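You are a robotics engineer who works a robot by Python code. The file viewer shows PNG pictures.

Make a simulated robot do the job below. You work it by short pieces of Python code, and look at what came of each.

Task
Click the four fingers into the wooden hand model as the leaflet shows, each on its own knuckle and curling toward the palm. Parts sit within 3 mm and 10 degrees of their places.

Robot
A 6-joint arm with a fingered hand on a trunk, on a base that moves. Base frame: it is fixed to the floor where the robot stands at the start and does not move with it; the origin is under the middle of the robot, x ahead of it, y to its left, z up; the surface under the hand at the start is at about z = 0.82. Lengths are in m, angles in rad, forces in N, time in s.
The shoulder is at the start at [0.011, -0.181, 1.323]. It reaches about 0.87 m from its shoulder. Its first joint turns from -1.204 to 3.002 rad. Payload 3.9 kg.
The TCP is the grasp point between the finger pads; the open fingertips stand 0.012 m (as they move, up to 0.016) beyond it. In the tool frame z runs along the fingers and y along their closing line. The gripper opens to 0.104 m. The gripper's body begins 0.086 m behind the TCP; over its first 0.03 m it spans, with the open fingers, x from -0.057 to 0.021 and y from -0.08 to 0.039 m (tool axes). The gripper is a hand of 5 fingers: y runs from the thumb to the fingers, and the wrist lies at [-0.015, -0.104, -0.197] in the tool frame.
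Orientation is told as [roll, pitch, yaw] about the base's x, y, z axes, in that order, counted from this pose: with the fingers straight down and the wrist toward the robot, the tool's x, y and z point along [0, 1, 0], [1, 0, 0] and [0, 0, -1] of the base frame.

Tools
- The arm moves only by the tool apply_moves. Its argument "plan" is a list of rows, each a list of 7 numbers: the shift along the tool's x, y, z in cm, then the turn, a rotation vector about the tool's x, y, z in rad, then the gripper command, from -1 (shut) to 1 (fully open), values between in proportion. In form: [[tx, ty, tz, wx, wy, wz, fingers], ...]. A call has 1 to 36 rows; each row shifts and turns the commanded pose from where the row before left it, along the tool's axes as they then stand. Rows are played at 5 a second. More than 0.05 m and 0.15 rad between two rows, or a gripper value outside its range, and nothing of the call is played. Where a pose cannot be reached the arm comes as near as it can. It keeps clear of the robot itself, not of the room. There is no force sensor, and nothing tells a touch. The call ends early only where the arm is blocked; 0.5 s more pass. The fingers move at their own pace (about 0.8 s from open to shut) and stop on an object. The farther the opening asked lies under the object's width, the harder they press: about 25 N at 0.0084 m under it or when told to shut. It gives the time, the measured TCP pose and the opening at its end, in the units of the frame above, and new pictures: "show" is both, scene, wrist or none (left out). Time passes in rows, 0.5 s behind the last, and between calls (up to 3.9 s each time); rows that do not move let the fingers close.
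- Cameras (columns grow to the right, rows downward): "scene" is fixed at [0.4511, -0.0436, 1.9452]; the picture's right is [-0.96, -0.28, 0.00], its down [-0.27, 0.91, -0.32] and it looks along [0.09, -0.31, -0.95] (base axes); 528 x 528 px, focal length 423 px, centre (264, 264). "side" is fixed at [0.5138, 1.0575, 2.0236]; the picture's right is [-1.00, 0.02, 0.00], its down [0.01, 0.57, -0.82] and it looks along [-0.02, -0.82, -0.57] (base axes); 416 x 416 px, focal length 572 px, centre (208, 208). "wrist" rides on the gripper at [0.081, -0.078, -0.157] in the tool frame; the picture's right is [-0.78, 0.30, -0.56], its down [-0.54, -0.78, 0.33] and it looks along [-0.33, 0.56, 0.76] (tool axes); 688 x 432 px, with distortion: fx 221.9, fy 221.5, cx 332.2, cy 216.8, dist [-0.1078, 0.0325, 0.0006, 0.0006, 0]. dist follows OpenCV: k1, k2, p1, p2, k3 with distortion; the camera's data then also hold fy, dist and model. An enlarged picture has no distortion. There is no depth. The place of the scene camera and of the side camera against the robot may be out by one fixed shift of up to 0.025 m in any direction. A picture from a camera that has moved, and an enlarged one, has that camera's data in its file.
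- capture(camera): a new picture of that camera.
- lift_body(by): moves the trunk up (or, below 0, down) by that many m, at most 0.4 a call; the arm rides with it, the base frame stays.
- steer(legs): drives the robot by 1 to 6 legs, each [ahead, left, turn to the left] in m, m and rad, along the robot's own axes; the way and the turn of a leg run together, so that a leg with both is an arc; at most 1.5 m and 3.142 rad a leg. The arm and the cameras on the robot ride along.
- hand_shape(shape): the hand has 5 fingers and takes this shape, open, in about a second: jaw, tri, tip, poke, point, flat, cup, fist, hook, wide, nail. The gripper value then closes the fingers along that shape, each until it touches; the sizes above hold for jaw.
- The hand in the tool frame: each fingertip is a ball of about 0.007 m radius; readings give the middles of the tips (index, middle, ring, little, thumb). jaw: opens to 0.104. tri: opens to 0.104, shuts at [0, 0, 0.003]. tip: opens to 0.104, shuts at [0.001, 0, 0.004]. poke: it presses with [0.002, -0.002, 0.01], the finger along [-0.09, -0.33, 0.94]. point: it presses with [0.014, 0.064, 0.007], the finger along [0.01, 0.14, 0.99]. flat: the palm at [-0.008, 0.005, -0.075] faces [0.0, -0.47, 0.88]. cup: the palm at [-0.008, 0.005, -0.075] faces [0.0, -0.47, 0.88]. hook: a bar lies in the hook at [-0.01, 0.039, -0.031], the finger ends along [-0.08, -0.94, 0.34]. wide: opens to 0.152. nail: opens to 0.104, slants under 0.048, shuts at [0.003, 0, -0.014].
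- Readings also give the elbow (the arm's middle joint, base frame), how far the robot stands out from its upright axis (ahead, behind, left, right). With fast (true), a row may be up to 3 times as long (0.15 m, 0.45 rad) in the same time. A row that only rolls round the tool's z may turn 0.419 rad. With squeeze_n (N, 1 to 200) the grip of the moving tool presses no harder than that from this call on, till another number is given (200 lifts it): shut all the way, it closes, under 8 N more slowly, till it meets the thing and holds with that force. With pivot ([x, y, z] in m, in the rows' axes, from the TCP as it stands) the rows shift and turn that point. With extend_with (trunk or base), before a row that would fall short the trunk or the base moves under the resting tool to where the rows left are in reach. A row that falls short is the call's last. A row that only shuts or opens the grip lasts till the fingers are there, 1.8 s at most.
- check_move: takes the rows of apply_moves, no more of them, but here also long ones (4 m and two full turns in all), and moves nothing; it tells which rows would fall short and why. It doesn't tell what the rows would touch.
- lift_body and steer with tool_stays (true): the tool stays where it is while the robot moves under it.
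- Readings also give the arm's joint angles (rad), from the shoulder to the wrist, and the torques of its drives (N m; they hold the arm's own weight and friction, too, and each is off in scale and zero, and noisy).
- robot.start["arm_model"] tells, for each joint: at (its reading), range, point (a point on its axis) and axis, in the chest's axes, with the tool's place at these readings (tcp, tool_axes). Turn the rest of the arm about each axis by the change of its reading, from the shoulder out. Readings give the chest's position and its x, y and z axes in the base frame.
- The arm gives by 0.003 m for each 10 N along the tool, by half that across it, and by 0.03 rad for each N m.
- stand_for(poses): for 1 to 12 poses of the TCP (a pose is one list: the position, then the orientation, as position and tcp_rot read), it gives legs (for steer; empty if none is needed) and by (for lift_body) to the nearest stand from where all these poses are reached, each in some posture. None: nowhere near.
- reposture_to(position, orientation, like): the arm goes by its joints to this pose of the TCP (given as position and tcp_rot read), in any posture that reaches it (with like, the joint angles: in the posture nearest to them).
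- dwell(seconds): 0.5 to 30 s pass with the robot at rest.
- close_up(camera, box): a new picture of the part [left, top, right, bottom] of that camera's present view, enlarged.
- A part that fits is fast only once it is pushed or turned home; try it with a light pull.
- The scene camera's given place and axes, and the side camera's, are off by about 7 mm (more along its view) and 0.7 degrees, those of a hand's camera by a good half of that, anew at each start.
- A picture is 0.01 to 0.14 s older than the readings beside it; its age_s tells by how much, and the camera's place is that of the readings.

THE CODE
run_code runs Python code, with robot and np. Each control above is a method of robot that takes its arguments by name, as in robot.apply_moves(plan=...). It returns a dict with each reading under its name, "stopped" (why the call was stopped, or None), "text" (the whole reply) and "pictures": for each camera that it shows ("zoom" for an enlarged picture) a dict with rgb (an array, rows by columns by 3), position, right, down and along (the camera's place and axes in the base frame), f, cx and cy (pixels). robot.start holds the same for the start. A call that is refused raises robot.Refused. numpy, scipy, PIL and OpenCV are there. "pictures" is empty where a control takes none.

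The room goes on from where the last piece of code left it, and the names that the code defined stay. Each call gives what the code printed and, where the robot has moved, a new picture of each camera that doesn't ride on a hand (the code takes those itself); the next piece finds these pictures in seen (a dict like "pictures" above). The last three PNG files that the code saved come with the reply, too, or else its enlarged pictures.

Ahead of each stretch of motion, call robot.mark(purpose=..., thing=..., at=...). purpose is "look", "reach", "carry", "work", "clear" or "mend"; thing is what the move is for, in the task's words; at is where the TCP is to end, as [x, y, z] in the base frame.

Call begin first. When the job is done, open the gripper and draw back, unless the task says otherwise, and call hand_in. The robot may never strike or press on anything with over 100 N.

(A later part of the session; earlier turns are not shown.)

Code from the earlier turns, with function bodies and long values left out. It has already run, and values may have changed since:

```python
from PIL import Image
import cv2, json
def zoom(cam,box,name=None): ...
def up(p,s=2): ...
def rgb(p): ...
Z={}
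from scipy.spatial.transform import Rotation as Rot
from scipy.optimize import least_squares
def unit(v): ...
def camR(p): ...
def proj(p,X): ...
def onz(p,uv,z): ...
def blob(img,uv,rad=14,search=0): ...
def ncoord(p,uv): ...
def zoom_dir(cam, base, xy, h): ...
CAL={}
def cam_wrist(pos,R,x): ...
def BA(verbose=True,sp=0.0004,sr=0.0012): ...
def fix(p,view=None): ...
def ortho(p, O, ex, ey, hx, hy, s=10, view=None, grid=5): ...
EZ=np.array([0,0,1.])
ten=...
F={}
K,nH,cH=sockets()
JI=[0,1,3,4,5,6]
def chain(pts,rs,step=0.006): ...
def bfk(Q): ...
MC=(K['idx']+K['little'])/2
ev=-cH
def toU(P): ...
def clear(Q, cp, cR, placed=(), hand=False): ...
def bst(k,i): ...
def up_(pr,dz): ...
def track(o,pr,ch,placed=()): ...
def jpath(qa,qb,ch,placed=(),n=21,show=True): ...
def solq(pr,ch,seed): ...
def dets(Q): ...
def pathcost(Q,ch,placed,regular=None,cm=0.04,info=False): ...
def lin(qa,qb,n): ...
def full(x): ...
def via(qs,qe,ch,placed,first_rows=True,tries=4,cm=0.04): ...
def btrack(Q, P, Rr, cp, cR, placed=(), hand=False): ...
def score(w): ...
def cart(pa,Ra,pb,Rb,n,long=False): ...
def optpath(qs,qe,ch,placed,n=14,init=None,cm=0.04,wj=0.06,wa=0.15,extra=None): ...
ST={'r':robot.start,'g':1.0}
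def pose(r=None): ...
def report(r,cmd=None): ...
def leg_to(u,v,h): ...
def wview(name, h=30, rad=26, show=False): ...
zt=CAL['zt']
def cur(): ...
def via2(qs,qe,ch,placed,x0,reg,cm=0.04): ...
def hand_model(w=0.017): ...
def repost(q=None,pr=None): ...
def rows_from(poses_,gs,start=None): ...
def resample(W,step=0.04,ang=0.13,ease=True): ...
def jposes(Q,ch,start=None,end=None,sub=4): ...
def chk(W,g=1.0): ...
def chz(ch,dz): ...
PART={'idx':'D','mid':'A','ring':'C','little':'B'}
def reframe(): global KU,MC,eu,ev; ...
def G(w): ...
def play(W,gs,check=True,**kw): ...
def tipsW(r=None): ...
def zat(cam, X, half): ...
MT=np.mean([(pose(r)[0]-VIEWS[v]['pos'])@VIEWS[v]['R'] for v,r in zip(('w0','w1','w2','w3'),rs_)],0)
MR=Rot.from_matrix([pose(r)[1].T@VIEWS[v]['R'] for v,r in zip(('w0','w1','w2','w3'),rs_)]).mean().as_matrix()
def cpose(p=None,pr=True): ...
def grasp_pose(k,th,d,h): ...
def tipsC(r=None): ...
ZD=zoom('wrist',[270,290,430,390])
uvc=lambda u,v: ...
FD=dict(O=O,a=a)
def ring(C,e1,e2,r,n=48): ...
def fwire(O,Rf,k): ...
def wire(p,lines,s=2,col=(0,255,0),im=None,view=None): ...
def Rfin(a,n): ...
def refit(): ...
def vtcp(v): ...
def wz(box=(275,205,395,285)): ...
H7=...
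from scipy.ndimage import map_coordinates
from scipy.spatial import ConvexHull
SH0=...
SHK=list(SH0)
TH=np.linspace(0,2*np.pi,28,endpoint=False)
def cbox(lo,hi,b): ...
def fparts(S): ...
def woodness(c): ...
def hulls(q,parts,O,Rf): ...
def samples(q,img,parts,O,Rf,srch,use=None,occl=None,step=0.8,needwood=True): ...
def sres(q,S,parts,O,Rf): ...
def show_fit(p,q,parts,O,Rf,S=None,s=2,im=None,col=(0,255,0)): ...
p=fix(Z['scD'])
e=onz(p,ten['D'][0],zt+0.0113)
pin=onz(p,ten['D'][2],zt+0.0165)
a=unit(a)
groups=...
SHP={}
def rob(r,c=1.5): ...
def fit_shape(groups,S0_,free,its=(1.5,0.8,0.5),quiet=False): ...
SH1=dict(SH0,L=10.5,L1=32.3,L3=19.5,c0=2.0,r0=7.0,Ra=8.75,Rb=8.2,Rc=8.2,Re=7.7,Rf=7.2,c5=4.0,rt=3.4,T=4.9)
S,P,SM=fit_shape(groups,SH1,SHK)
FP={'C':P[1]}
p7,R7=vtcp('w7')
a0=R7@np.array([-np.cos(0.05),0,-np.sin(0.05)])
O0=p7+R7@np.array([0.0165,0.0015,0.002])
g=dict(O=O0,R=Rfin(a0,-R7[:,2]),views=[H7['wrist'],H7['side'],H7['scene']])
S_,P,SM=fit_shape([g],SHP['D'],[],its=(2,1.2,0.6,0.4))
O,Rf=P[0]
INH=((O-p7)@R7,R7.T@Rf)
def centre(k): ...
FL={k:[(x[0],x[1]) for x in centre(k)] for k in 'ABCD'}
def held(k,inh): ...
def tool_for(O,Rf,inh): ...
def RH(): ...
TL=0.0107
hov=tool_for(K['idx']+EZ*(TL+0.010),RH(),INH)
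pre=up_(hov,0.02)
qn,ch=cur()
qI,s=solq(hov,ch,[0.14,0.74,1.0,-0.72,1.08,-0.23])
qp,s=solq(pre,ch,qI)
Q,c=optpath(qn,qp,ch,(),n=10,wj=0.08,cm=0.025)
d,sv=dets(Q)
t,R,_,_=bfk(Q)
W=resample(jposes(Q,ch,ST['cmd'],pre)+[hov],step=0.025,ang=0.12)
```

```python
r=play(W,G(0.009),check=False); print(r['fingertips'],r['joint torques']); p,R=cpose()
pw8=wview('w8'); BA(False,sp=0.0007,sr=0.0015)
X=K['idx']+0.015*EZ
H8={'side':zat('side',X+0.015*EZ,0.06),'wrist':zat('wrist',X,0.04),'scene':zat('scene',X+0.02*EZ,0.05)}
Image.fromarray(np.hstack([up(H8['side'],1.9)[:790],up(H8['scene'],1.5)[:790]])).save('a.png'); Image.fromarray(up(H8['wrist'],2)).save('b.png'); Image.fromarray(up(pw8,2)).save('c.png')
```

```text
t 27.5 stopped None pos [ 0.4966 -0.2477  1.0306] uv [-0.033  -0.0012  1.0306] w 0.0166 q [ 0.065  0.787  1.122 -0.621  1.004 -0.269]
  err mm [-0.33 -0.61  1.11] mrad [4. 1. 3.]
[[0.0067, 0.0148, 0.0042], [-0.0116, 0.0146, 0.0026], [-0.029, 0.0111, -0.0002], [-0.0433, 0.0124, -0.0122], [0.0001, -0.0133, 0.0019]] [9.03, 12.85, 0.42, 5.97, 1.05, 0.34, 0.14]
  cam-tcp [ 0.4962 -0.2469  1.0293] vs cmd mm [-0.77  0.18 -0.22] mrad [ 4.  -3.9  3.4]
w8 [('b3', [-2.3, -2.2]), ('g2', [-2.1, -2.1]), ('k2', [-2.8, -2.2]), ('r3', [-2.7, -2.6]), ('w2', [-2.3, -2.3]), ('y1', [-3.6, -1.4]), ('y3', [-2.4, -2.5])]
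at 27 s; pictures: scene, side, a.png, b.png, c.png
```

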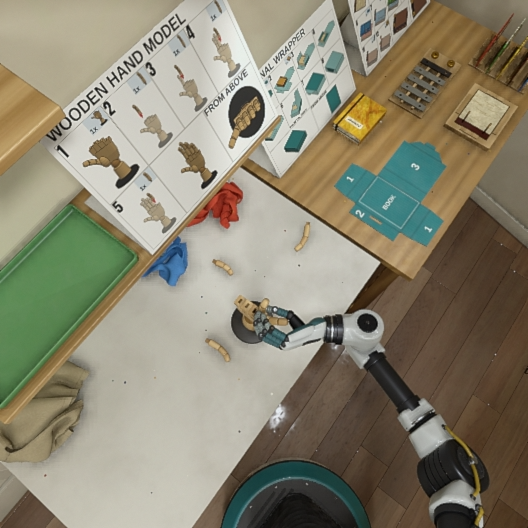

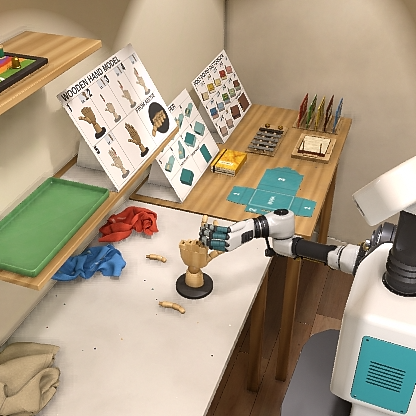

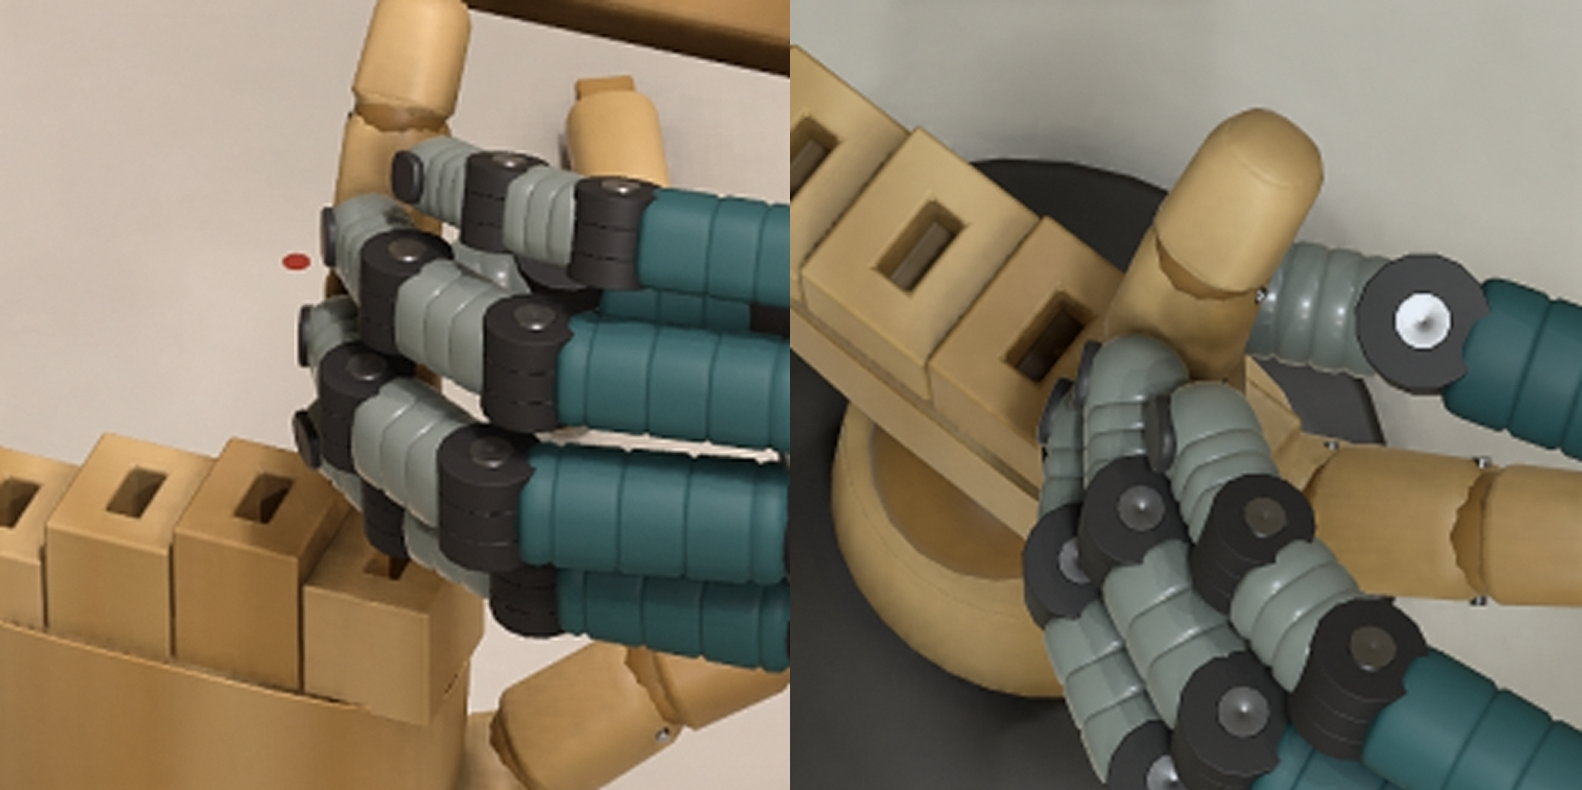

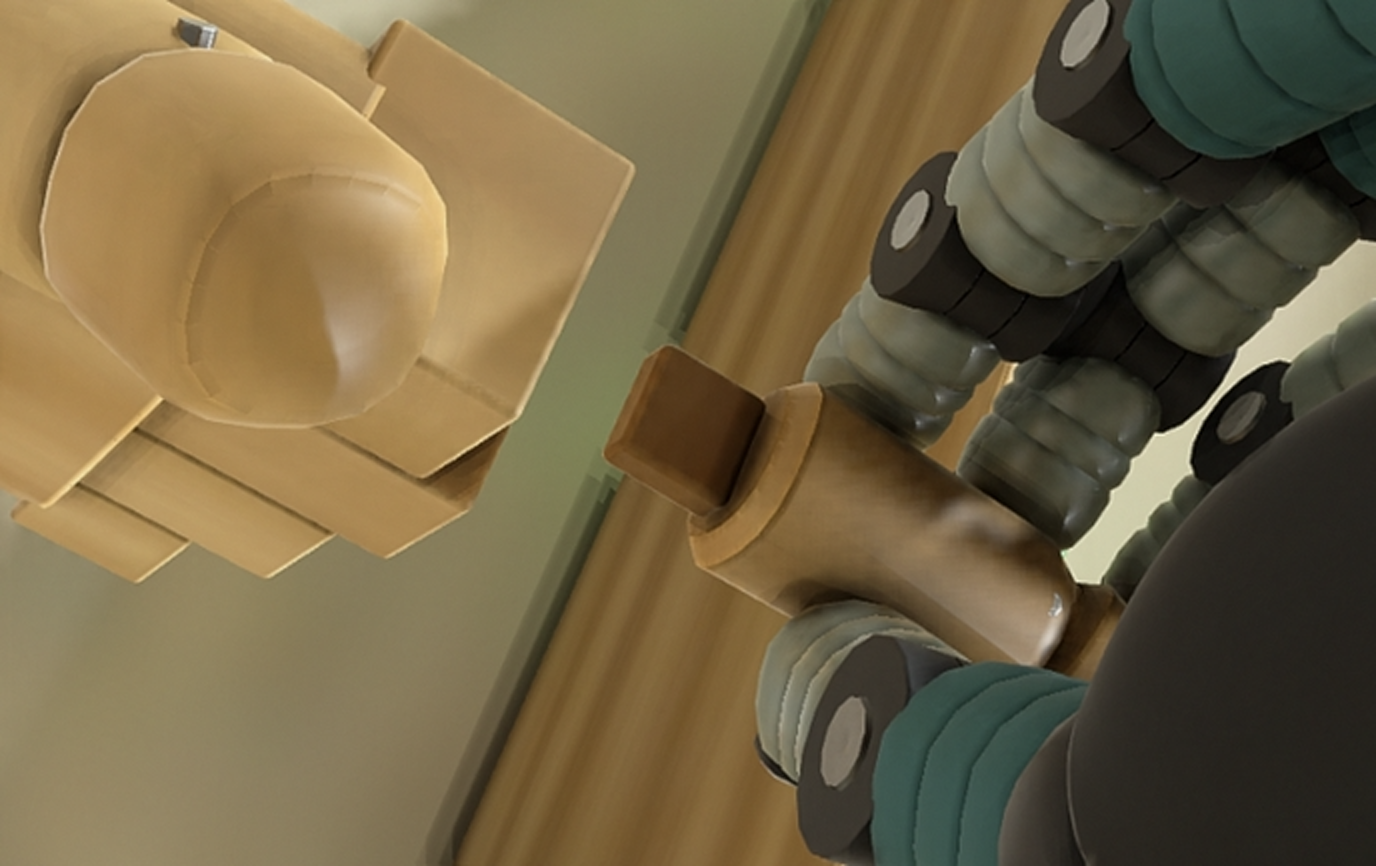

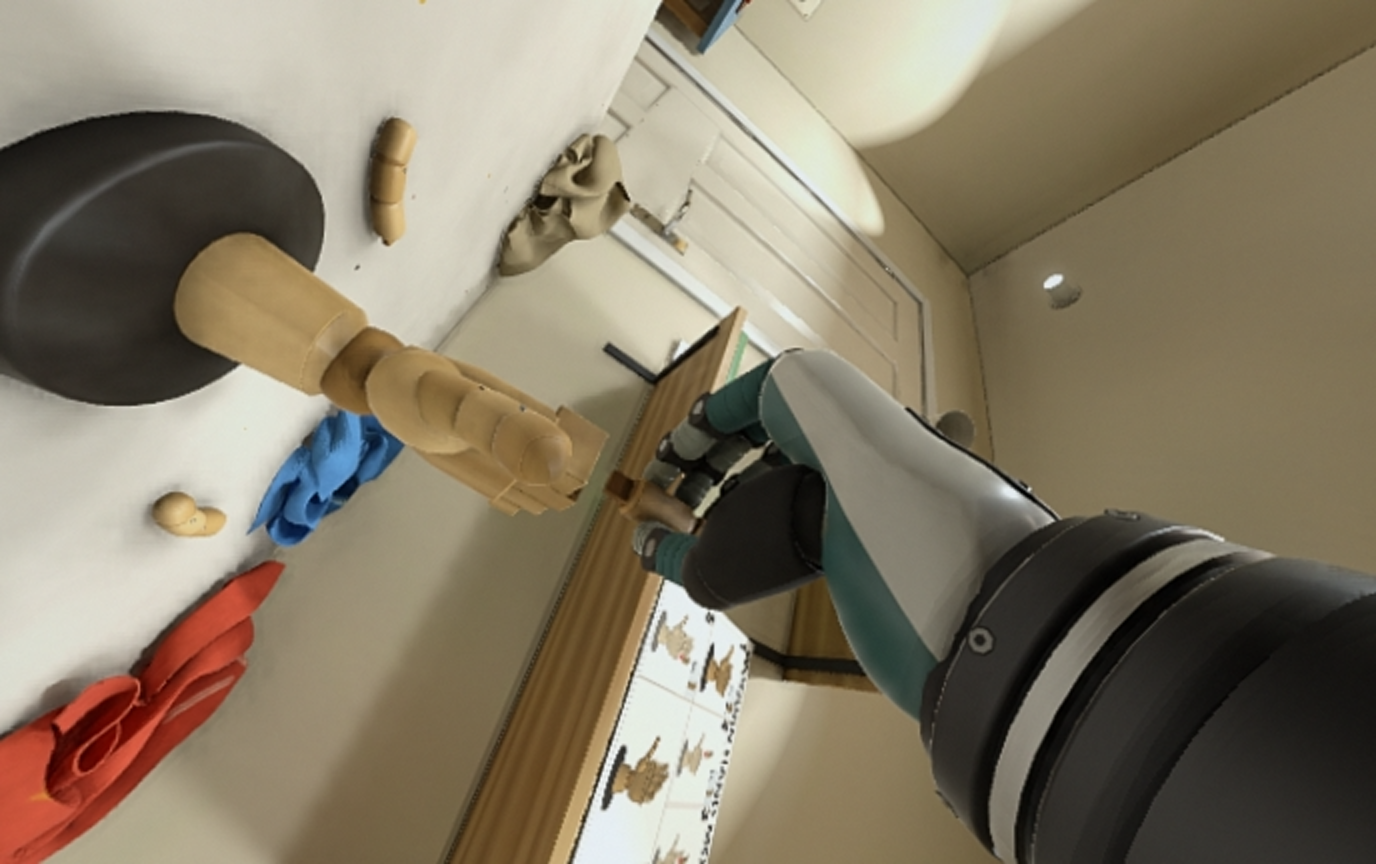

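```python
KN=['idx','mid','ring','little']
KP0=dict(pitch=21.45,wb=20.8,db=23.6,h0=0.,h1=5.0,h2=0.,h3=-8.0,bot=-22.0)
def kparts(S):
    # frame: x=nH (toward index), y=cH... origin at centre of the row, level of the index top
    return [cbox(((1.5-i)*S['pitch']-S['wb']/2,-S['db']/2,S['bot']),((1.5-i)*S['pitch']+S['wb']/2,S['db']/2,S['h%d'%i]),0.5)*1e-3 for i in range(4)]
def kframe(yaw): n=np.array([np.cos(yaw),np.sin(yaw),0]); return np.column_stack([n,np.cross(EZ,n),EZ])
def fit_kn(views,S0_,O0,yaw0,free,its=(1.0,0.6,0.4)):
    S=dict(S0_); O=O0.copy(); yaw=yaw0
    for srch in its:
        parts=kparts(S); SM=[samples(q,rgb(q),parts,O,kframe(yaw),srch,step=0.7) for q in views]
        SM=[[s for s in sm if (parts[s[0]][s[1]]*(1-s[3])+parts[s[0]][s[2]]*s[3])[2]>S['bot']*1e-3+0.002] for sm in SM]
        un=lambda x:(dict(S,**{k:S[k]+x[4+i] for i,k in enumerate(free)}),O+1e-3*x[:3],yaw+0.02*x[3])
        def res(x):
            S2,O2,y2=un(x); pa=kparts(S2); return np.concatenate([rob(sres(q,sm,pa,O2,kframe(y2))/0.12)*0.4 for q,sm in zip(views,SM)]+[[(S2[k]-S0_[k])/0.5 for k in free],(O2-O0)/0.003])
        s=least_squares(res,np.zeros(4+len(free))); S,O,yaw=un(s.x)
    print([len(a) for a in SM],{k:round(float(v),2) for k,v in S.items()},O,np.degrees(yaw),np.sqrt(np.diag(np.linalg.pinv(s.jac.T@s.jac)))[:4].round(3))
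    return S,O,yaw,SM
BA(True,sp=0.0007,sr=0.0015); refit(); reframe()
O0=MC+EZ*K['idx'][2]; y0=np.arctan2(nH[1],nH[0])
vs=[fix(Z['scK']),fix(Z['sdK'])]
KP,KO,KY,SM=fit_kn(vs,KP0,O0,y0,['pitch','wb','db','h1','h2','h3']); print((KO-O0)@kframe(y0)*1000,np.degrees(KY-y0))
Image.fromarray(np.hstack([show_fit(vs[0],vs[0],kparts(KP),KO,kframe(KY),SM[0],1.5)[:790],show_fit(vs[1],vs[1],kparts(KP),KO,kframe(KY),SM[1],1.9)[:790]])).save('a.png')
q=fix(H8['wrist']); p8,R8=vtcp('w8')
im=show_fit(q,q,kparts(KP),KO,kframe(KY)); im=show_fit(q,q,fparts(SHP['D']),p8+R8@INH[0],R8@INH[1],im=im,col=(0,255,255)); Image.fromarray(im).save('b.png')
Image.fromarray(np.hstack([show_fit(H8[c],fix(H8[c]),fparts(SHP['D']),p8+R8@INH[0],R8@INH[1],s=s)[:790] for c,s in(('side',1.9),('scene',1.5))])).save('c.png')
```

```text
rms 0.40745995205548274 table 0.819817404712714 0.000737496382003314
scene [-0.0083 -0.0118  0.0108] [-0.0031  0.0037 -0.0082] side [-0.0018 -0.0157  0.0077] [ 0.006  -0.0018  0.0005]
wrist [-0.0013  0.0011 -0.0032  0.0009  0.0038  0.0023] [0.0005 0.0004 0.0008 0.0008 0.0007 0.0009]
pt sd [0.0007 0.0007]
w0 [-0.0004  0.0006  0.0002  0.     -0.0001 -0.0001]
w1 [ 0.0007  0.0006 -0.0001  0.0004 -0.0006 -0.0006]
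w2 [-0.0004  0.0001 -0.0001  0.0012 -0.0006  0.0013]
w3 [-0.0004 -0.0018 -0.0003 -0.0013 -0.0007 -0.0007]
w4 [ 0.0003 -0.0001  0.0004 -0.0003 -0.0005  0.0005]
w5 [ 0.0006 -0.0003  0.0001  0.0006  0.0011  0.0006]
w6 [ 0.      0.0001 -0.0007  0.0005  0.0013 -0.0004]
w7 [-0.0003  0.0005  0.      0.0005 -0.0009  0.0011]
w8 [-0.     -0.0003  0.0004  0.0008  0.0008  0.0003]
little [ 0.5582 -0.2708  0.9824] [np.float64(5.83), np.float64(11.28), np.float64(5.7), np.float64(11.53)]
ring [ 0.5383 -0.2628  0.9904] [np.float64(5.88), np.float64(11.28), np.float64(5.65), np.float64(11.45)]
mid [ 0.5184 -0.2548  0.9953] [np.float64(5.97), np.float64(11.75), np.float64(5.95), np.float64(11.62)]
idx [ 0.4985 -0.2467  0.9904] [np.float64(6.02), np.float64(11.61), np.float64(5.92), np.float64(11.61)]
pitch 0.021447527553442147
[134, 183] {'pitch': 21.41, 'wb': 20.54, 'db': 24.6, 'h0': 0.0, 'h1': 5.07, 'h2': 0.17, 'h3': -7.8, 'bot': -22.0} [ 0.5285 -0.2592  0.9902] 158.27247864104325 [0.042 0.106 0.097 0.086]
[-0.3196  0.3581 -0.1598] 0.30664743330768096
at 27 s; pictures: a.png, b.png, c.png
```

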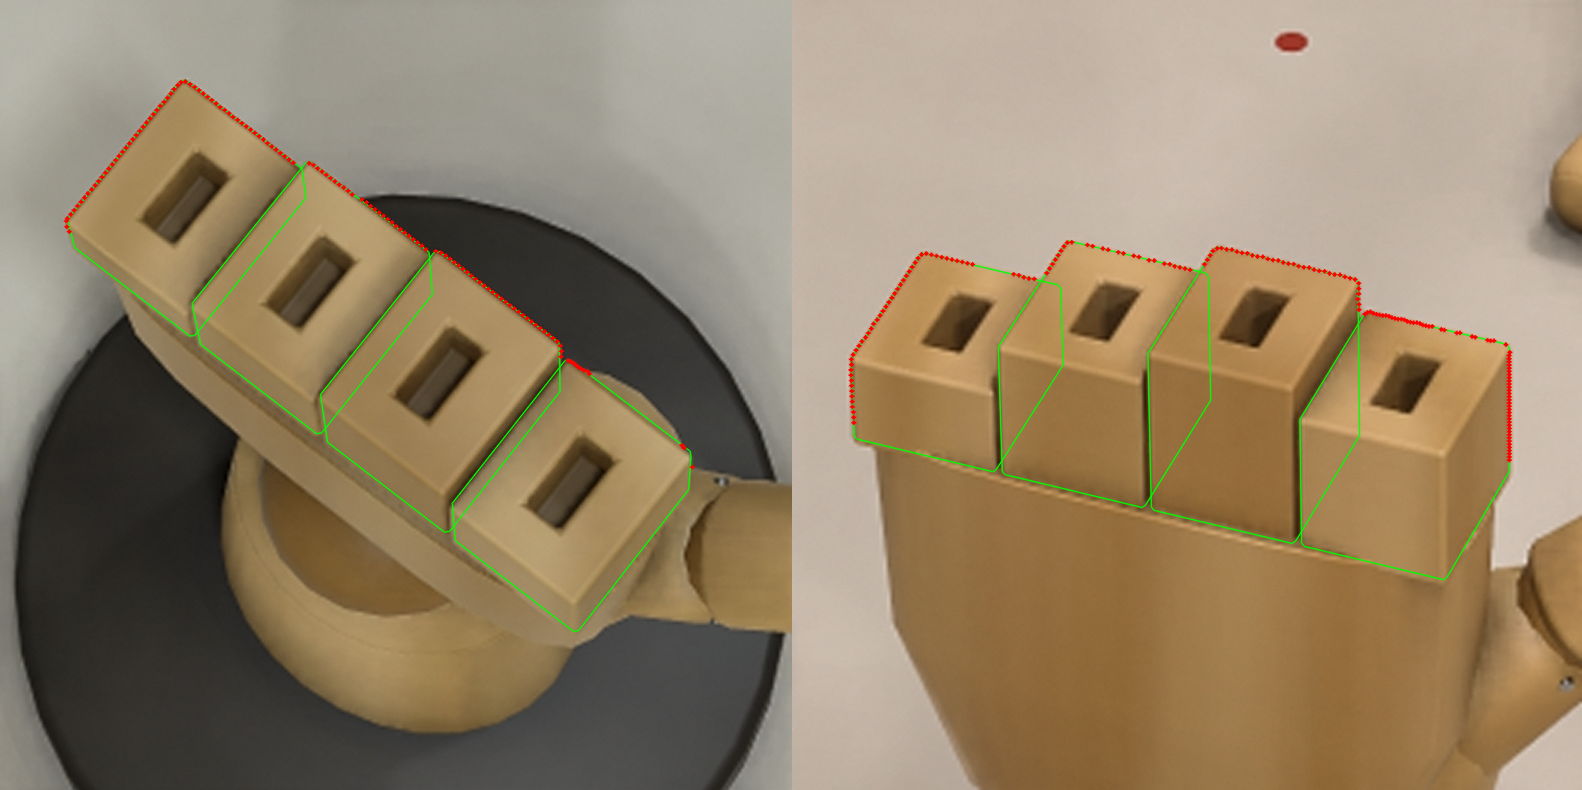

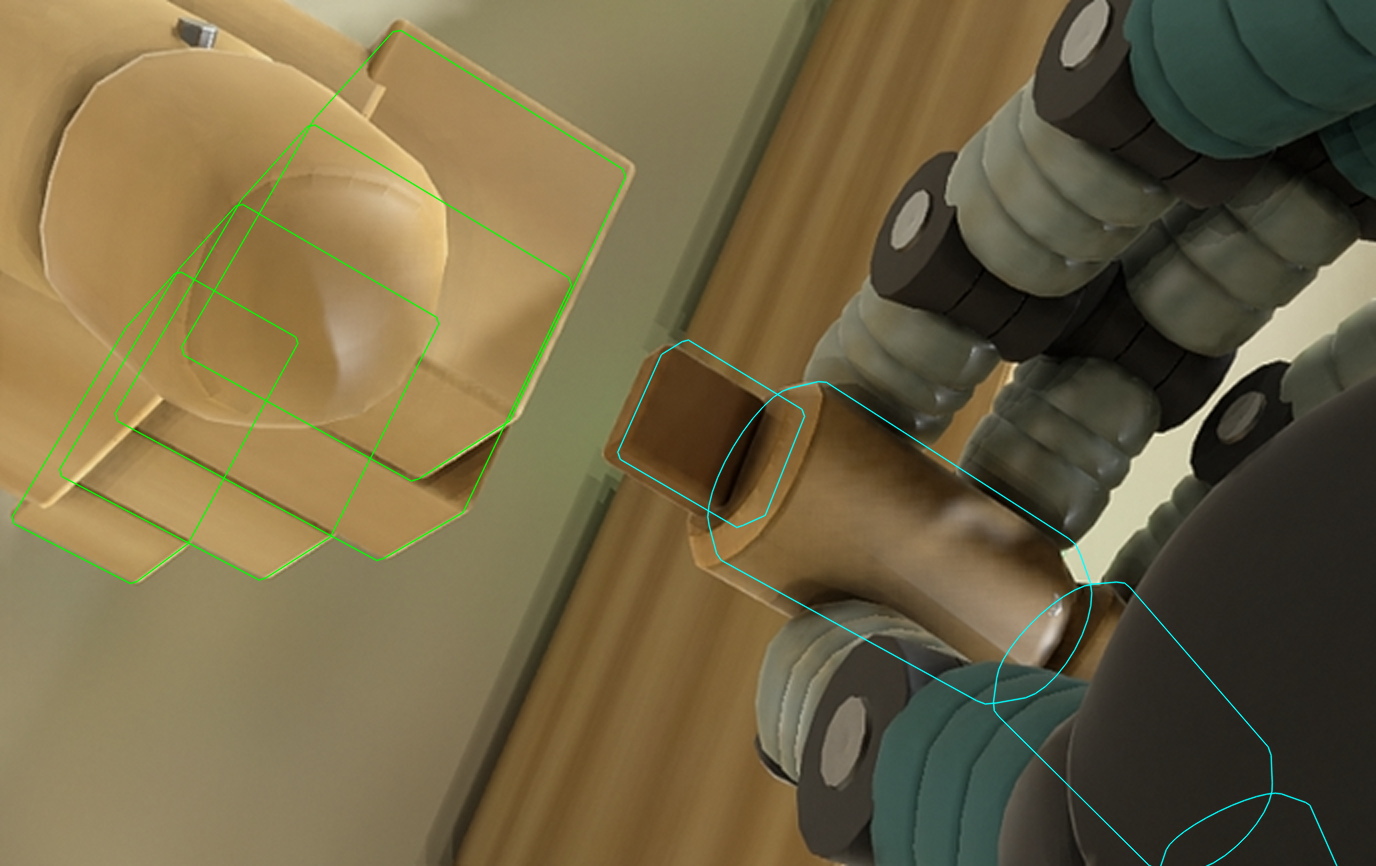

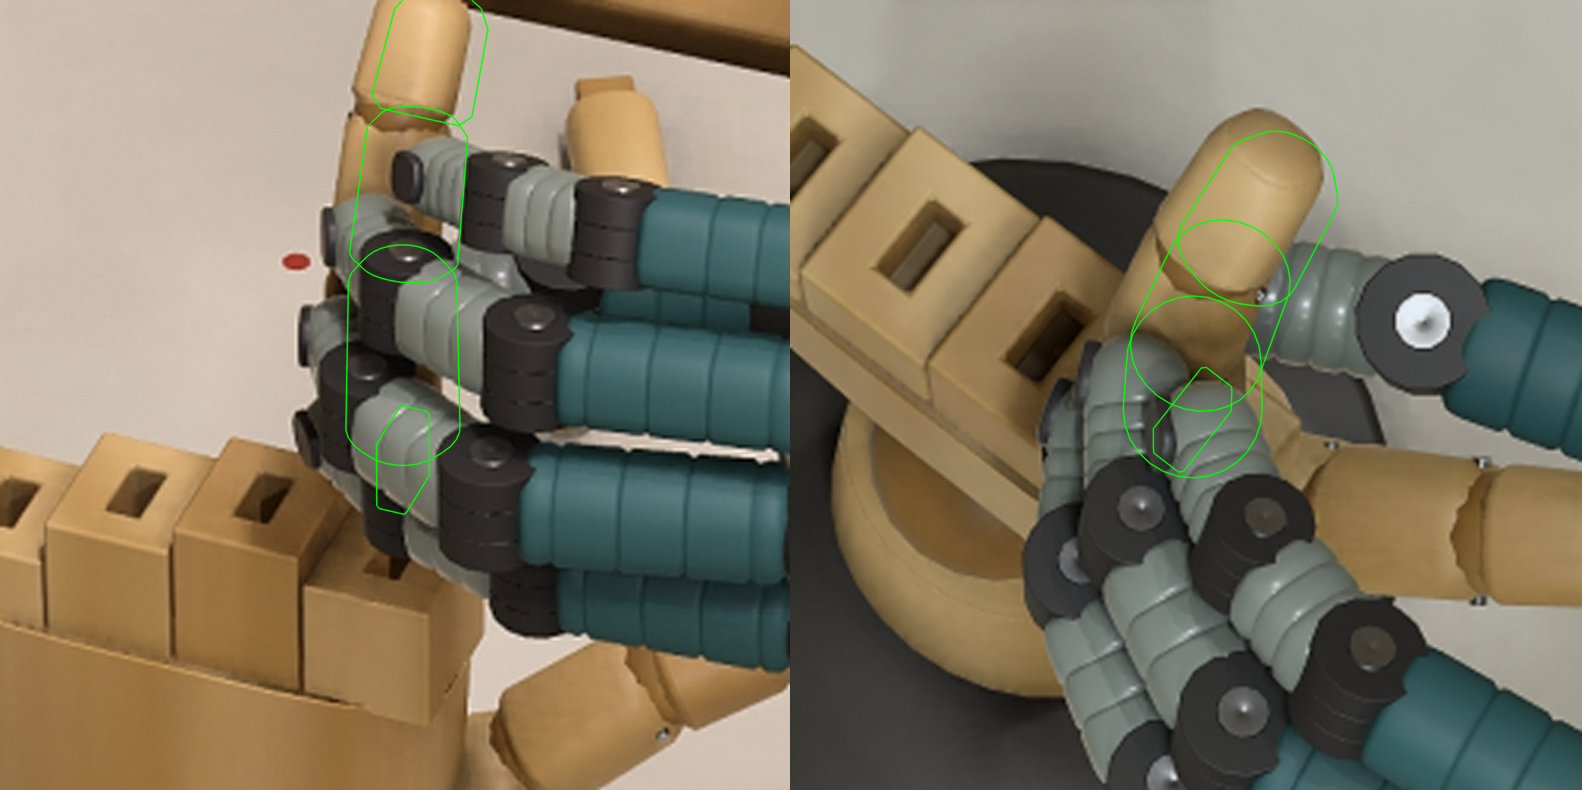

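```python
def edge1d(prof,x,x0,sign,rng=0.8):
    g=np.gradient(cv2.GaussianBlur(prof[None].astype(np.float32),(0,0),1.0)[0])*sign; m=np.abs(x-x0)<rng; g=np.where(m,g,0); i=g.argmax(); w=np.clip(g-0.5*g[i],0,None)*(np.abs(x-x[i])<0.5); return (w*x).sum()/w.sum()
def socket_edges(p,C,ims=None):
    im=ortho(p,C,-nH,-cH,13,14,s=20,grid=0); gI=im.astype(float).mean(2); xs=(np.arange(520)+.5)/20-13; ys=14-(np.arange(560)+.5)/20
    px=gI[np.abs(ys)<4].mean(0); py=gI[:,np.abs(xs)<1.8].mean(1)
    l,r=edge1d(px,xs,-2.8,-1),edge1d(px,xs,2.8,1); t,b=edge1d(py,ys,5.7,-1),edge1d(py,ys,-5.7,1)
    py2=gI[:,np.abs(xs)<7].mean(1)
    if ims is not None:
        im=im.copy(); cv2.rectangle(im,(int((l+13)*20),int((14-t)*20)),(int((r+13)*20),int((14-b)*20)),(0,255,0),1); cv2.rectangle(im,(int((13-10.3)*20),int((14-12)*20)),(int((13+10.3)*20),int((14+12)*20)),(0,255,255),1); ims.append(cv2.resize(im,None,fx=.75,fy=.75,interpolation=cv2.INTER_AREA))
    return np.array([(l+r)/2,(t+b)/2,r-l,t-b])
ims=[]
for p in (Z['scK'],Z['sdK']):
    for k in KN: print(k,socket_edges(p,K[k],ims).round(2))
Image.fromarray(np.vstack([np.hstack(ims[:4]),np.hstack(ims[4:])])).save('a.png')
p7,R7=vtcp('w7')
g=dict(O=p7+R7@(INH[0]+[0,0,0.003]),R=R7@INH[1],views=[H7['wrist'],H7['side'],H7['scene']])
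S_,P,SM=fit_shape([g],SHP['D'],[],its=(2,1.2,0.6,0.4)); O,Rf=P[0]; INH=((O-p7)@R7,R7.T@Rf); print(INH)
Image.fromarray(show_fit(q,q,fparts(SHP['D']),p8+R8@INH[0],R8@INH[1],col=(0,255,255))).save('b.png')
Image.fromarray(np.hstack([show_fit(H8[c],fix(H8[c]),fparts(SHP['D']),p8+R8@INH[0],R8@INH[1],s=s)[:790] for c,s in(('side',1.9),('scene',1.5))])).save('c.png')
```

```text
idx [ 0.24  0.04  5.8  12.06]
mid [ 0.2   0.11  5.9  12.07]
ring [ 0.18  0.07  5.96 12.05]
little [ 0.11  0.12  5.96 12.07]
idx [ 0.02  0.13  5.81 11.73]
mid [ 0.03  0.14  5.92 11.68]
ring [-0.03  0.18  5.92 11.77]
little [-0.08  0.14  5.88 11.85]
n [[116, 126, 73]] mad 0.129 sd [0.03 0.04 0.09] [ 2.4 17.1  1.3] {}
(array([0.0165, 0.0014, 0.0032]), array([[-0.9994,  0.0055,  0.0334],
       [-0.0061, -0.9998, -0.0187],
       [-0.0332,  0.0189, -0.9993]]))
at 27 s; pictures: a.png, b.png, c.png
```

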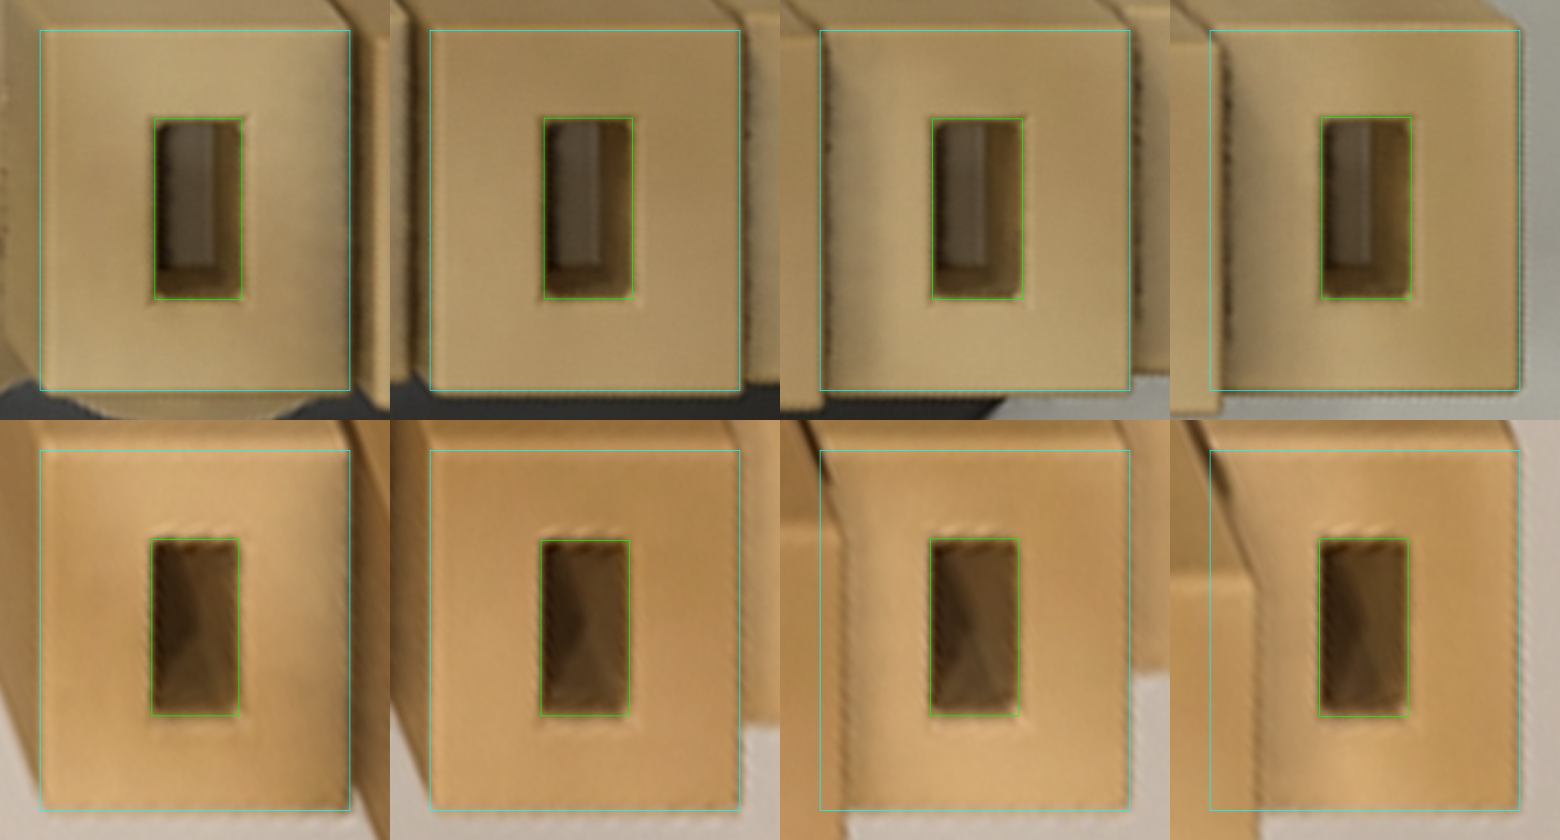

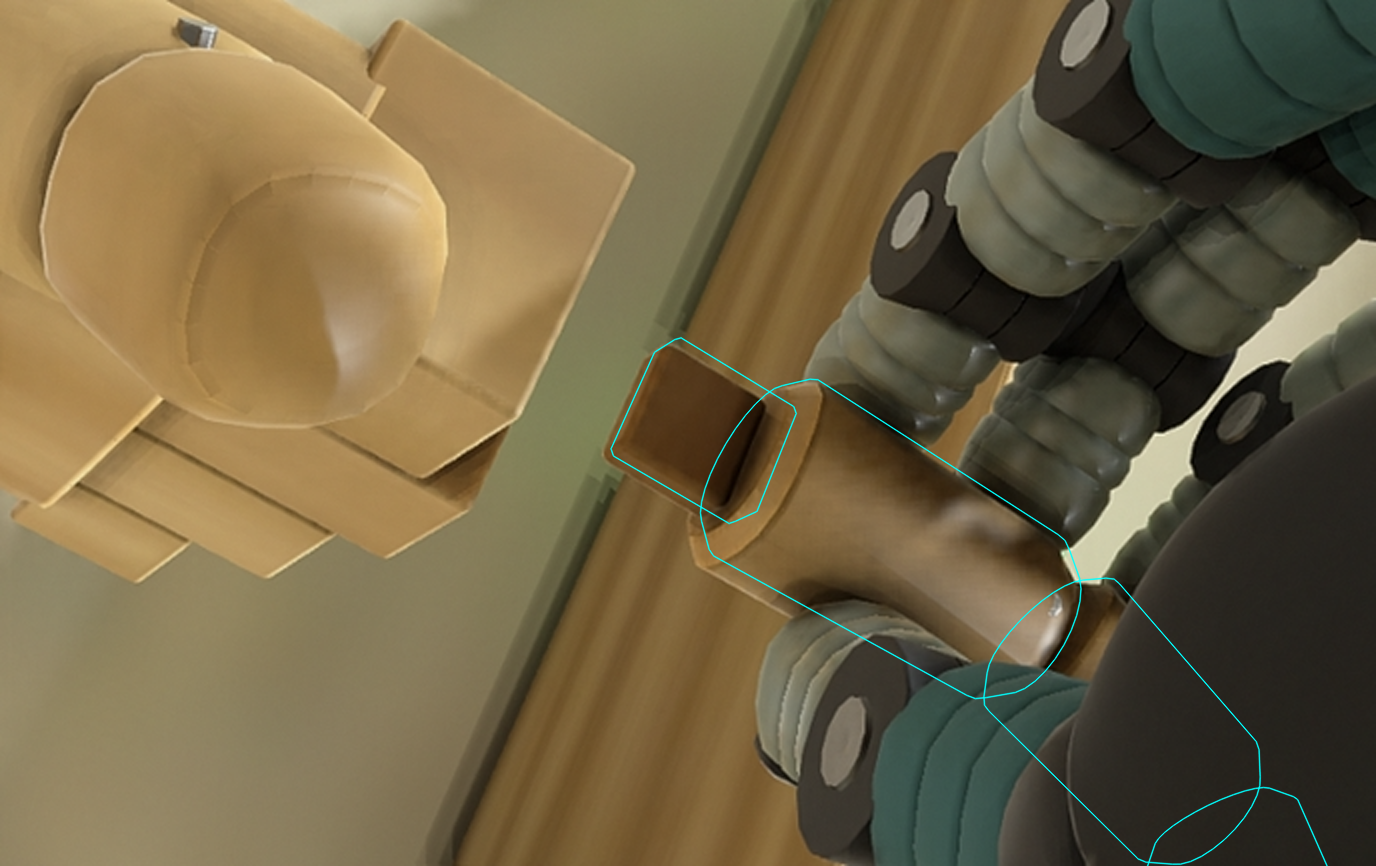

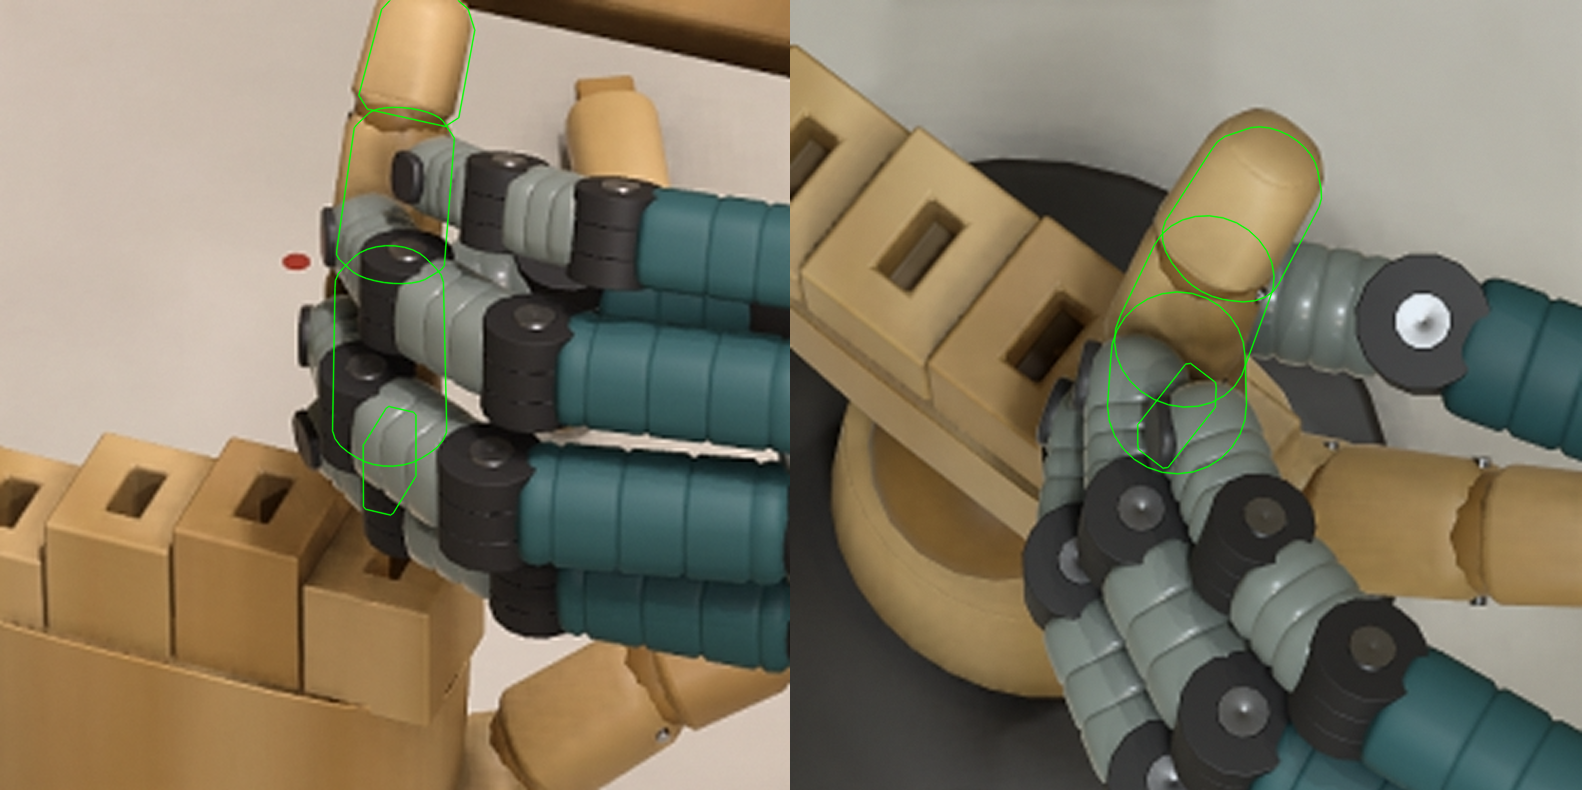

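```python
KP=dict(pitch=21.43,wb=20.6,db=24.1,h0=0.,h1=5.0,h2=0.05,h3=-7.9,bot=-22.0)
KO=MC+EZ*K['idx'][2]-0.00012*nH+0.00008*ev; KY=np.arctan2(nH[1],nH[0])+np.radians(0.1)
MODEL=dict(O=KO.copy(),yaw=KY)
def sock(k):
    i=KN.index(k); return MODEL['O']+kframe(MODEL['yaw'])@np.array([(1.5-i)*KP['pitch'],0,KP['h%d'%i]])*1e-3
def RH(): Rk=kframe(MODEL['yaw']); return np.column_stack([EZ,Rk[:,1],Rk[:,0]])
def samples2(q,img,parts,O,Rf,srch,use=None,occl=None,step=0.8,thr=14):
    # generic colour edges along the outline
    H=hulls(q,parts,O,Rf); k=q['f']/((O-q['position'])@q['along'])*1e-3; out=[]; I=img.astype(np.float32)
    for pi,(uv,hv) in enumerate(H):
        if use is not None and pi not in use: continue
        acc=0
        for i,j in zip(hv,np.roll(hv,-1)):
            d=uv[j]-uv[i]; l=np.linalg.norm(d)
            if l<1e-6: continue
            nrm=np.array([d[1],-d[0]])/l; tg=d/l
            while acc<l:
                t=acc/l; acc+=step*k*(0.6 if pi==0 else 1); x=uv[i]+t*d
                if any(cv2.pointPolygonTest(u2[h2].astype(np.float32),(float(x[0]),float(x[1])),True)>-0.6*k for m,(u2,h2) in enumerate(H) if m!=pi): continue
                if occl is not None and occl(x): continue
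                s=np.arange(-(srch+0.45)*k,(srch+0.45)*k+.5,0.5); C=0; bad=False
                for o in (-1,0,1):
                    xy=(x+o*tg)[:,None]+nrm[:,None]*s-0.5
                    if xy.min()<1 or xy[0].max()>I.shape[1]-2 or xy[1].max()>I.shape[0]-2: bad=True; break
                    C=C+np.stack([map_coordinates(I[...,c],xy[::-1],order=1) for c in range(3)],1)/3
                if bad: continue
                m=max(3,int(0.35*k*2)); cs=np.vstack([np.zeros(3),np.cumsum(C,0)]); ii=np.arange(m,len(s)-m)
                if len(ii)<3: continue
                ci=(cs[ii]-cs[ii-m])/m; co=(cs[ii+m]-cs[ii])/m; dw=woodness(ci)-woodness(co)
                g=np.linalg.norm(ci-co,axis=1)*0.5+250*np.clip(dw,0,None); g=np.where(woodness(ci)>0.12,g,0); b=g.argmax()
                if g[b]<thr or b in(0,len(ii)-1): continue
                w=np.clip(g-0.6*g[b],0,None)*(np.abs(ii-ii[b])<=m); e=(w*(s[ii]-0.25)).sum()/w.sum()
                out.append((pi,i,j,t,x+nrm*e,nrm,k))
            acc-=l
    return out
def withpose(p,c,R): q=dict(p); q['position']=c; q['right'],q['down'],q['along']=R.T; q['fixed']=True; return q
def hand_occl(q,p,R,dist):
    S=hand_model(0.017); P=p+S[:,:3]@R.T; d=(P-q['position'])@q['along']; m=(d<dist-0.002)&(d>0.02); uv=proj(q,P[m]); rr=(S[m,3]+0.002)*q['f']/d[m]
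    return lambda x:bool((np.linalg.norm(uv-x,axis=1)<rr).any())
def cam2tcp(c,R):
    x=CAL['x']; Rn=R@Rot.from_rotvec(x[18:21]).as_matrix().T; cn=c-Rn@x[15:18]; return cn+Rn@MT,Rn@MR.T
def specks_now(c,R,p):
    got=[]
    for n,X in CAL['P'].items():
        cc=(X-c)@R
        if cc[2]<0.03 or np.linalg.norm(cc[:2]/cc[2])>1.6: continue
        uv=proj(p,p['position']+camR(p)@cc)[0]
        if not(25<uv[0]<663 and 15<uv[1]<417): continue
        hh=int(np.clip(222*0.03/np.linalg.norm(cc),18,60)); z=zoom_dir('wrist',p,cc[:2]/cc[2],hh); u=cc[:2]/cc[2]*z['f']+np.array([z['cx'],z['cy']]); k=z['f']/np.linalg.norm(cc)*1e-3
        im=rgb(z); o=blob(im,u,rad=int(7*k),search=int(3*k))
        if o is None: continue
        x0,y0=o[0].astype(int); r_=int(7*k); w=im[max(0,y0-r_):y0+r_,max(0,x0-r_):x0+r_].astype(float); rg=np.concatenate([w[0],w[-1],w[:,0],w[:,-1]]); dia=2*np.sqrt(o[1]/np.pi)/k
        if rg.std(0).max()>9 or dia>9 or dia<1 or np.ptp(rg.mean(0))>40 or rg.mean()<70 or np.linalg.norm(o[0]-u)>5*k: continue
        got.append((X,ncoord(z,o[0]),max(0.5/z['f'],0.0002,0.0001/np.linalg.norm(cc))))
    return got
def grab(k,slot):
    X=sock(slot); p=robot.capture(camera='wrist')['pictures']['wrist']; c,R=cam_wrist(p['position'],camR(p),CAL['x']); t,Rt_=cam2tcp(c,R)
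    top=t+Rt_@(INH[0]+INH[1]@centre(k)[2])
    return dict(c=c,R=R,raw=p,sp=specks_now(c,R,p),w=zoom('wrist',[225,185,375,280]),side=zat('side',top-0.012*EZ,0.045),scene=zat('scene',top-0.01*EZ,0.035),k=k,slot=slot)
def estimate(D,placed=(),inh=None,sig=(0.0007,0.02),its=(1.6,0.9,0.5,0.35),show=True,movemodel=False):
    inh=inh or INH; k=D['k']; fp=fparts(SHP[k]); kp=kparts(KP); Rk=kframe(MODEL['yaw']); KOm=MODEL['O']
    c,R=D['c'].copy(),D['R'].copy(); t,Rt_=cam2tcp(c,R); O=t+Rt_@inh[0]; Rf=Rt_@inh[1]
    fixedv=[fix(D['side']),fix(D['scene'])]
    def pocc(q,dist):
        HH=[]
        for s in placed:
            if (sock(s)-q['position'])@q['along']<dist+0.03: HH+=[u[h].astype(np.float32) for u,h in hulls(q,fparts(SHP[PART[s]])[1:],sock(s),RH())]
        kk=q['f']/dist*1e-3
        return lambda x:any(cv2.pointPolygonTest(h,(float(x[0]),float(x[1])),True)>-1.0*kk for h in HH)
    for it,srch in enumerate((None,)+tuple(its)):
        qw=withpose(D['w'],c,R); t,Rt_=cam2tcp(c,R); dist=lambda q:(O-q['position'])@q['along']
        if srch is None: SK=[];SW=[];SF=[[],[]]
        else:
            oh=hand_occl(qw,t,Rt_,dist(qw)); op=pocc(qw,dist(qw)); HK=[u[h].astype(np.float32) for u,h in hulls(qw,kp,KOm,Rk)]; HF=[u[h].astype(np.float32) for u,h in hulls(qw,fp,O,Rf)]; kk=qw['f']/dist(qw)*1e-3
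            ins_=lambda HH,x,m:any(cv2.pointPolygonTest(h,(float(x[0]),float(x[1])),True)>-m*kk for h in HH)
            SK=samples(qw,rgb(qw),kp,KOm,Rk,srch,step=0.7,occl=lambda x:op(x) or oh(x) or ins_(HF,x,1.2))
            SK=[s for s in SK if (kp[s[0]][s[1]]*(1-s[3])+kp[s[0]][s[2]]*s[3])[2]>-0.019]
            SW=samples2(qw,rgb(qw),fp,O,Rf,srch,use=(0,1),occl=lambda x:oh(x) or op(x) or ins_(HK,x,0.8))
            SF=[]
            for q in fixedv:
                o1=hand_occl(q,t,Rt_,dist(q)+0.03); o2=pocc(q,dist(q)); SF.append(samples(q,rgb(q),fp,O,Rf,srch,use=(1,2,3),occl=lambda x:o1(x) or o2(x)))
        un=lambda x:(c+1e-3*x[:3],Rot.from_rotvec(0.005*x[3:6]).as_matrix()@R,O+1e-3*x[6:9],Rot.from_rotvec(0.02*x[9:12]).as_matrix()@Rf)
        def res(x):
            c2,R2,O2,Rf2=un(x); q=withpose(D['w'],c2,R2); t2,Rt2=cam2tcp(c2,R2); r=[]
            for X,xy,s in D['sp']: v=(X-c2)@R2; r.append(rob((v[:2]/v[2]-xy)/s,2))
            r+=[rob(sres(q,SK,kp,KOm,Rk)/0.12)*0.4,rob(sres(q,SW,fp,O2,Rf2)/0.12)*0.4]+[rob(sres(qf,sf,fp,O2,Rf2)/0.15)*0.4 for qf,sf in zip(fixedv,SF)]
            r+=[(c2-D['c'])/0.0008,Rot.from_matrix(R2@D['R'].T).as_rotvec()/0.0015,((O2-t2)@Rt2-inh[0])/sig[0],Rot.from_matrix(Rt2.T@Rf2@inh[1].T).as_rotvec()/sig[1]]
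            return np.concatenate(r)
        s=least_squares(res,np.zeros(12)); c,R,O,Rf=un(s.x)
    t,Rt_=cam2tcp(c,R); Cv=np.linalg.pinv(s.jac.T@s.jac); tip=O-Rf[:,0]*TL; B=np.column_stack([Rk[:,0],Rk[:,1],EZ])
    Jt=np.zeros((3,12)); Jt[:,6:9]=np.eye(3); v=-Rf[:,0]*TL*20; Jt[:,9:12]=np.array([[0,v[2],-v[1]],[-v[2],0,v[0]],[v[1],-v[0],0]]); sd=np.sqrt(np.diag(B.T@Jt@Cv@Jt.T@B))
    e=(tip-sock(D['slot']))@B*1000; rot=Rot.from_matrix(Rf@RH().T).as_rotvec()@B*1000
    E=dict(c=c,R=R,O=O,Rf=Rf,t=t,Rt=Rt_,inh=((O-t)@Rt_,Rt_.T@Rf),e=e,rot=rot)
    print('tenon end vs socket (n,c,z) mm',e.round(2),'sd',sd.round(2),'rot mrad (n,c,z)',rot.round(1),'| n',len(D['sp']),len(SK),len(SW),[len(a) for a in SF])
    print('  in hand',(E['inh'][0]*1000).round(2),(Rot.from_matrix(E['inh'][1]@inh[1].T).as_rotvec()*1000).round(1),'tcp-cmd',((t-ST['cmd'][0])@B*1000).round(2))
    if show:
        qw=withpose(D['w'],c,R); im=show_fit(qw,qw,kp,KOm,Rk,SK); im=show_fit(qw,qw,fp,O,Rf,SW,im=im,col=(0,255,255)); Image.fromarray(im).save('b.png')
        Image.fromarray(np.hstack([show_fit(q,q,fp,O,Rf,sf,s=s_)[:790] for q,sf,s_ in zip(fixedv,SF,(1.9,1.5))])).save('c.png')
    return E
D8=grab('D','idx'); E=estimate(D8)
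```

```text
tenon end vs socket (n,c,z) mm [-2.59 -0.19 11.94] sd [0.39 0.22 0.15] rot mrad (n,c,z) [-28.4   6.  -21.6] | n 7 0 83 [64, 51]
  in hand [16.42  1.32  5.  ] [24.4 -4.1 22.8] tcp-cmd [0.48 0.4  0.09]
at 27 s; pictures: b.png, c.png
```

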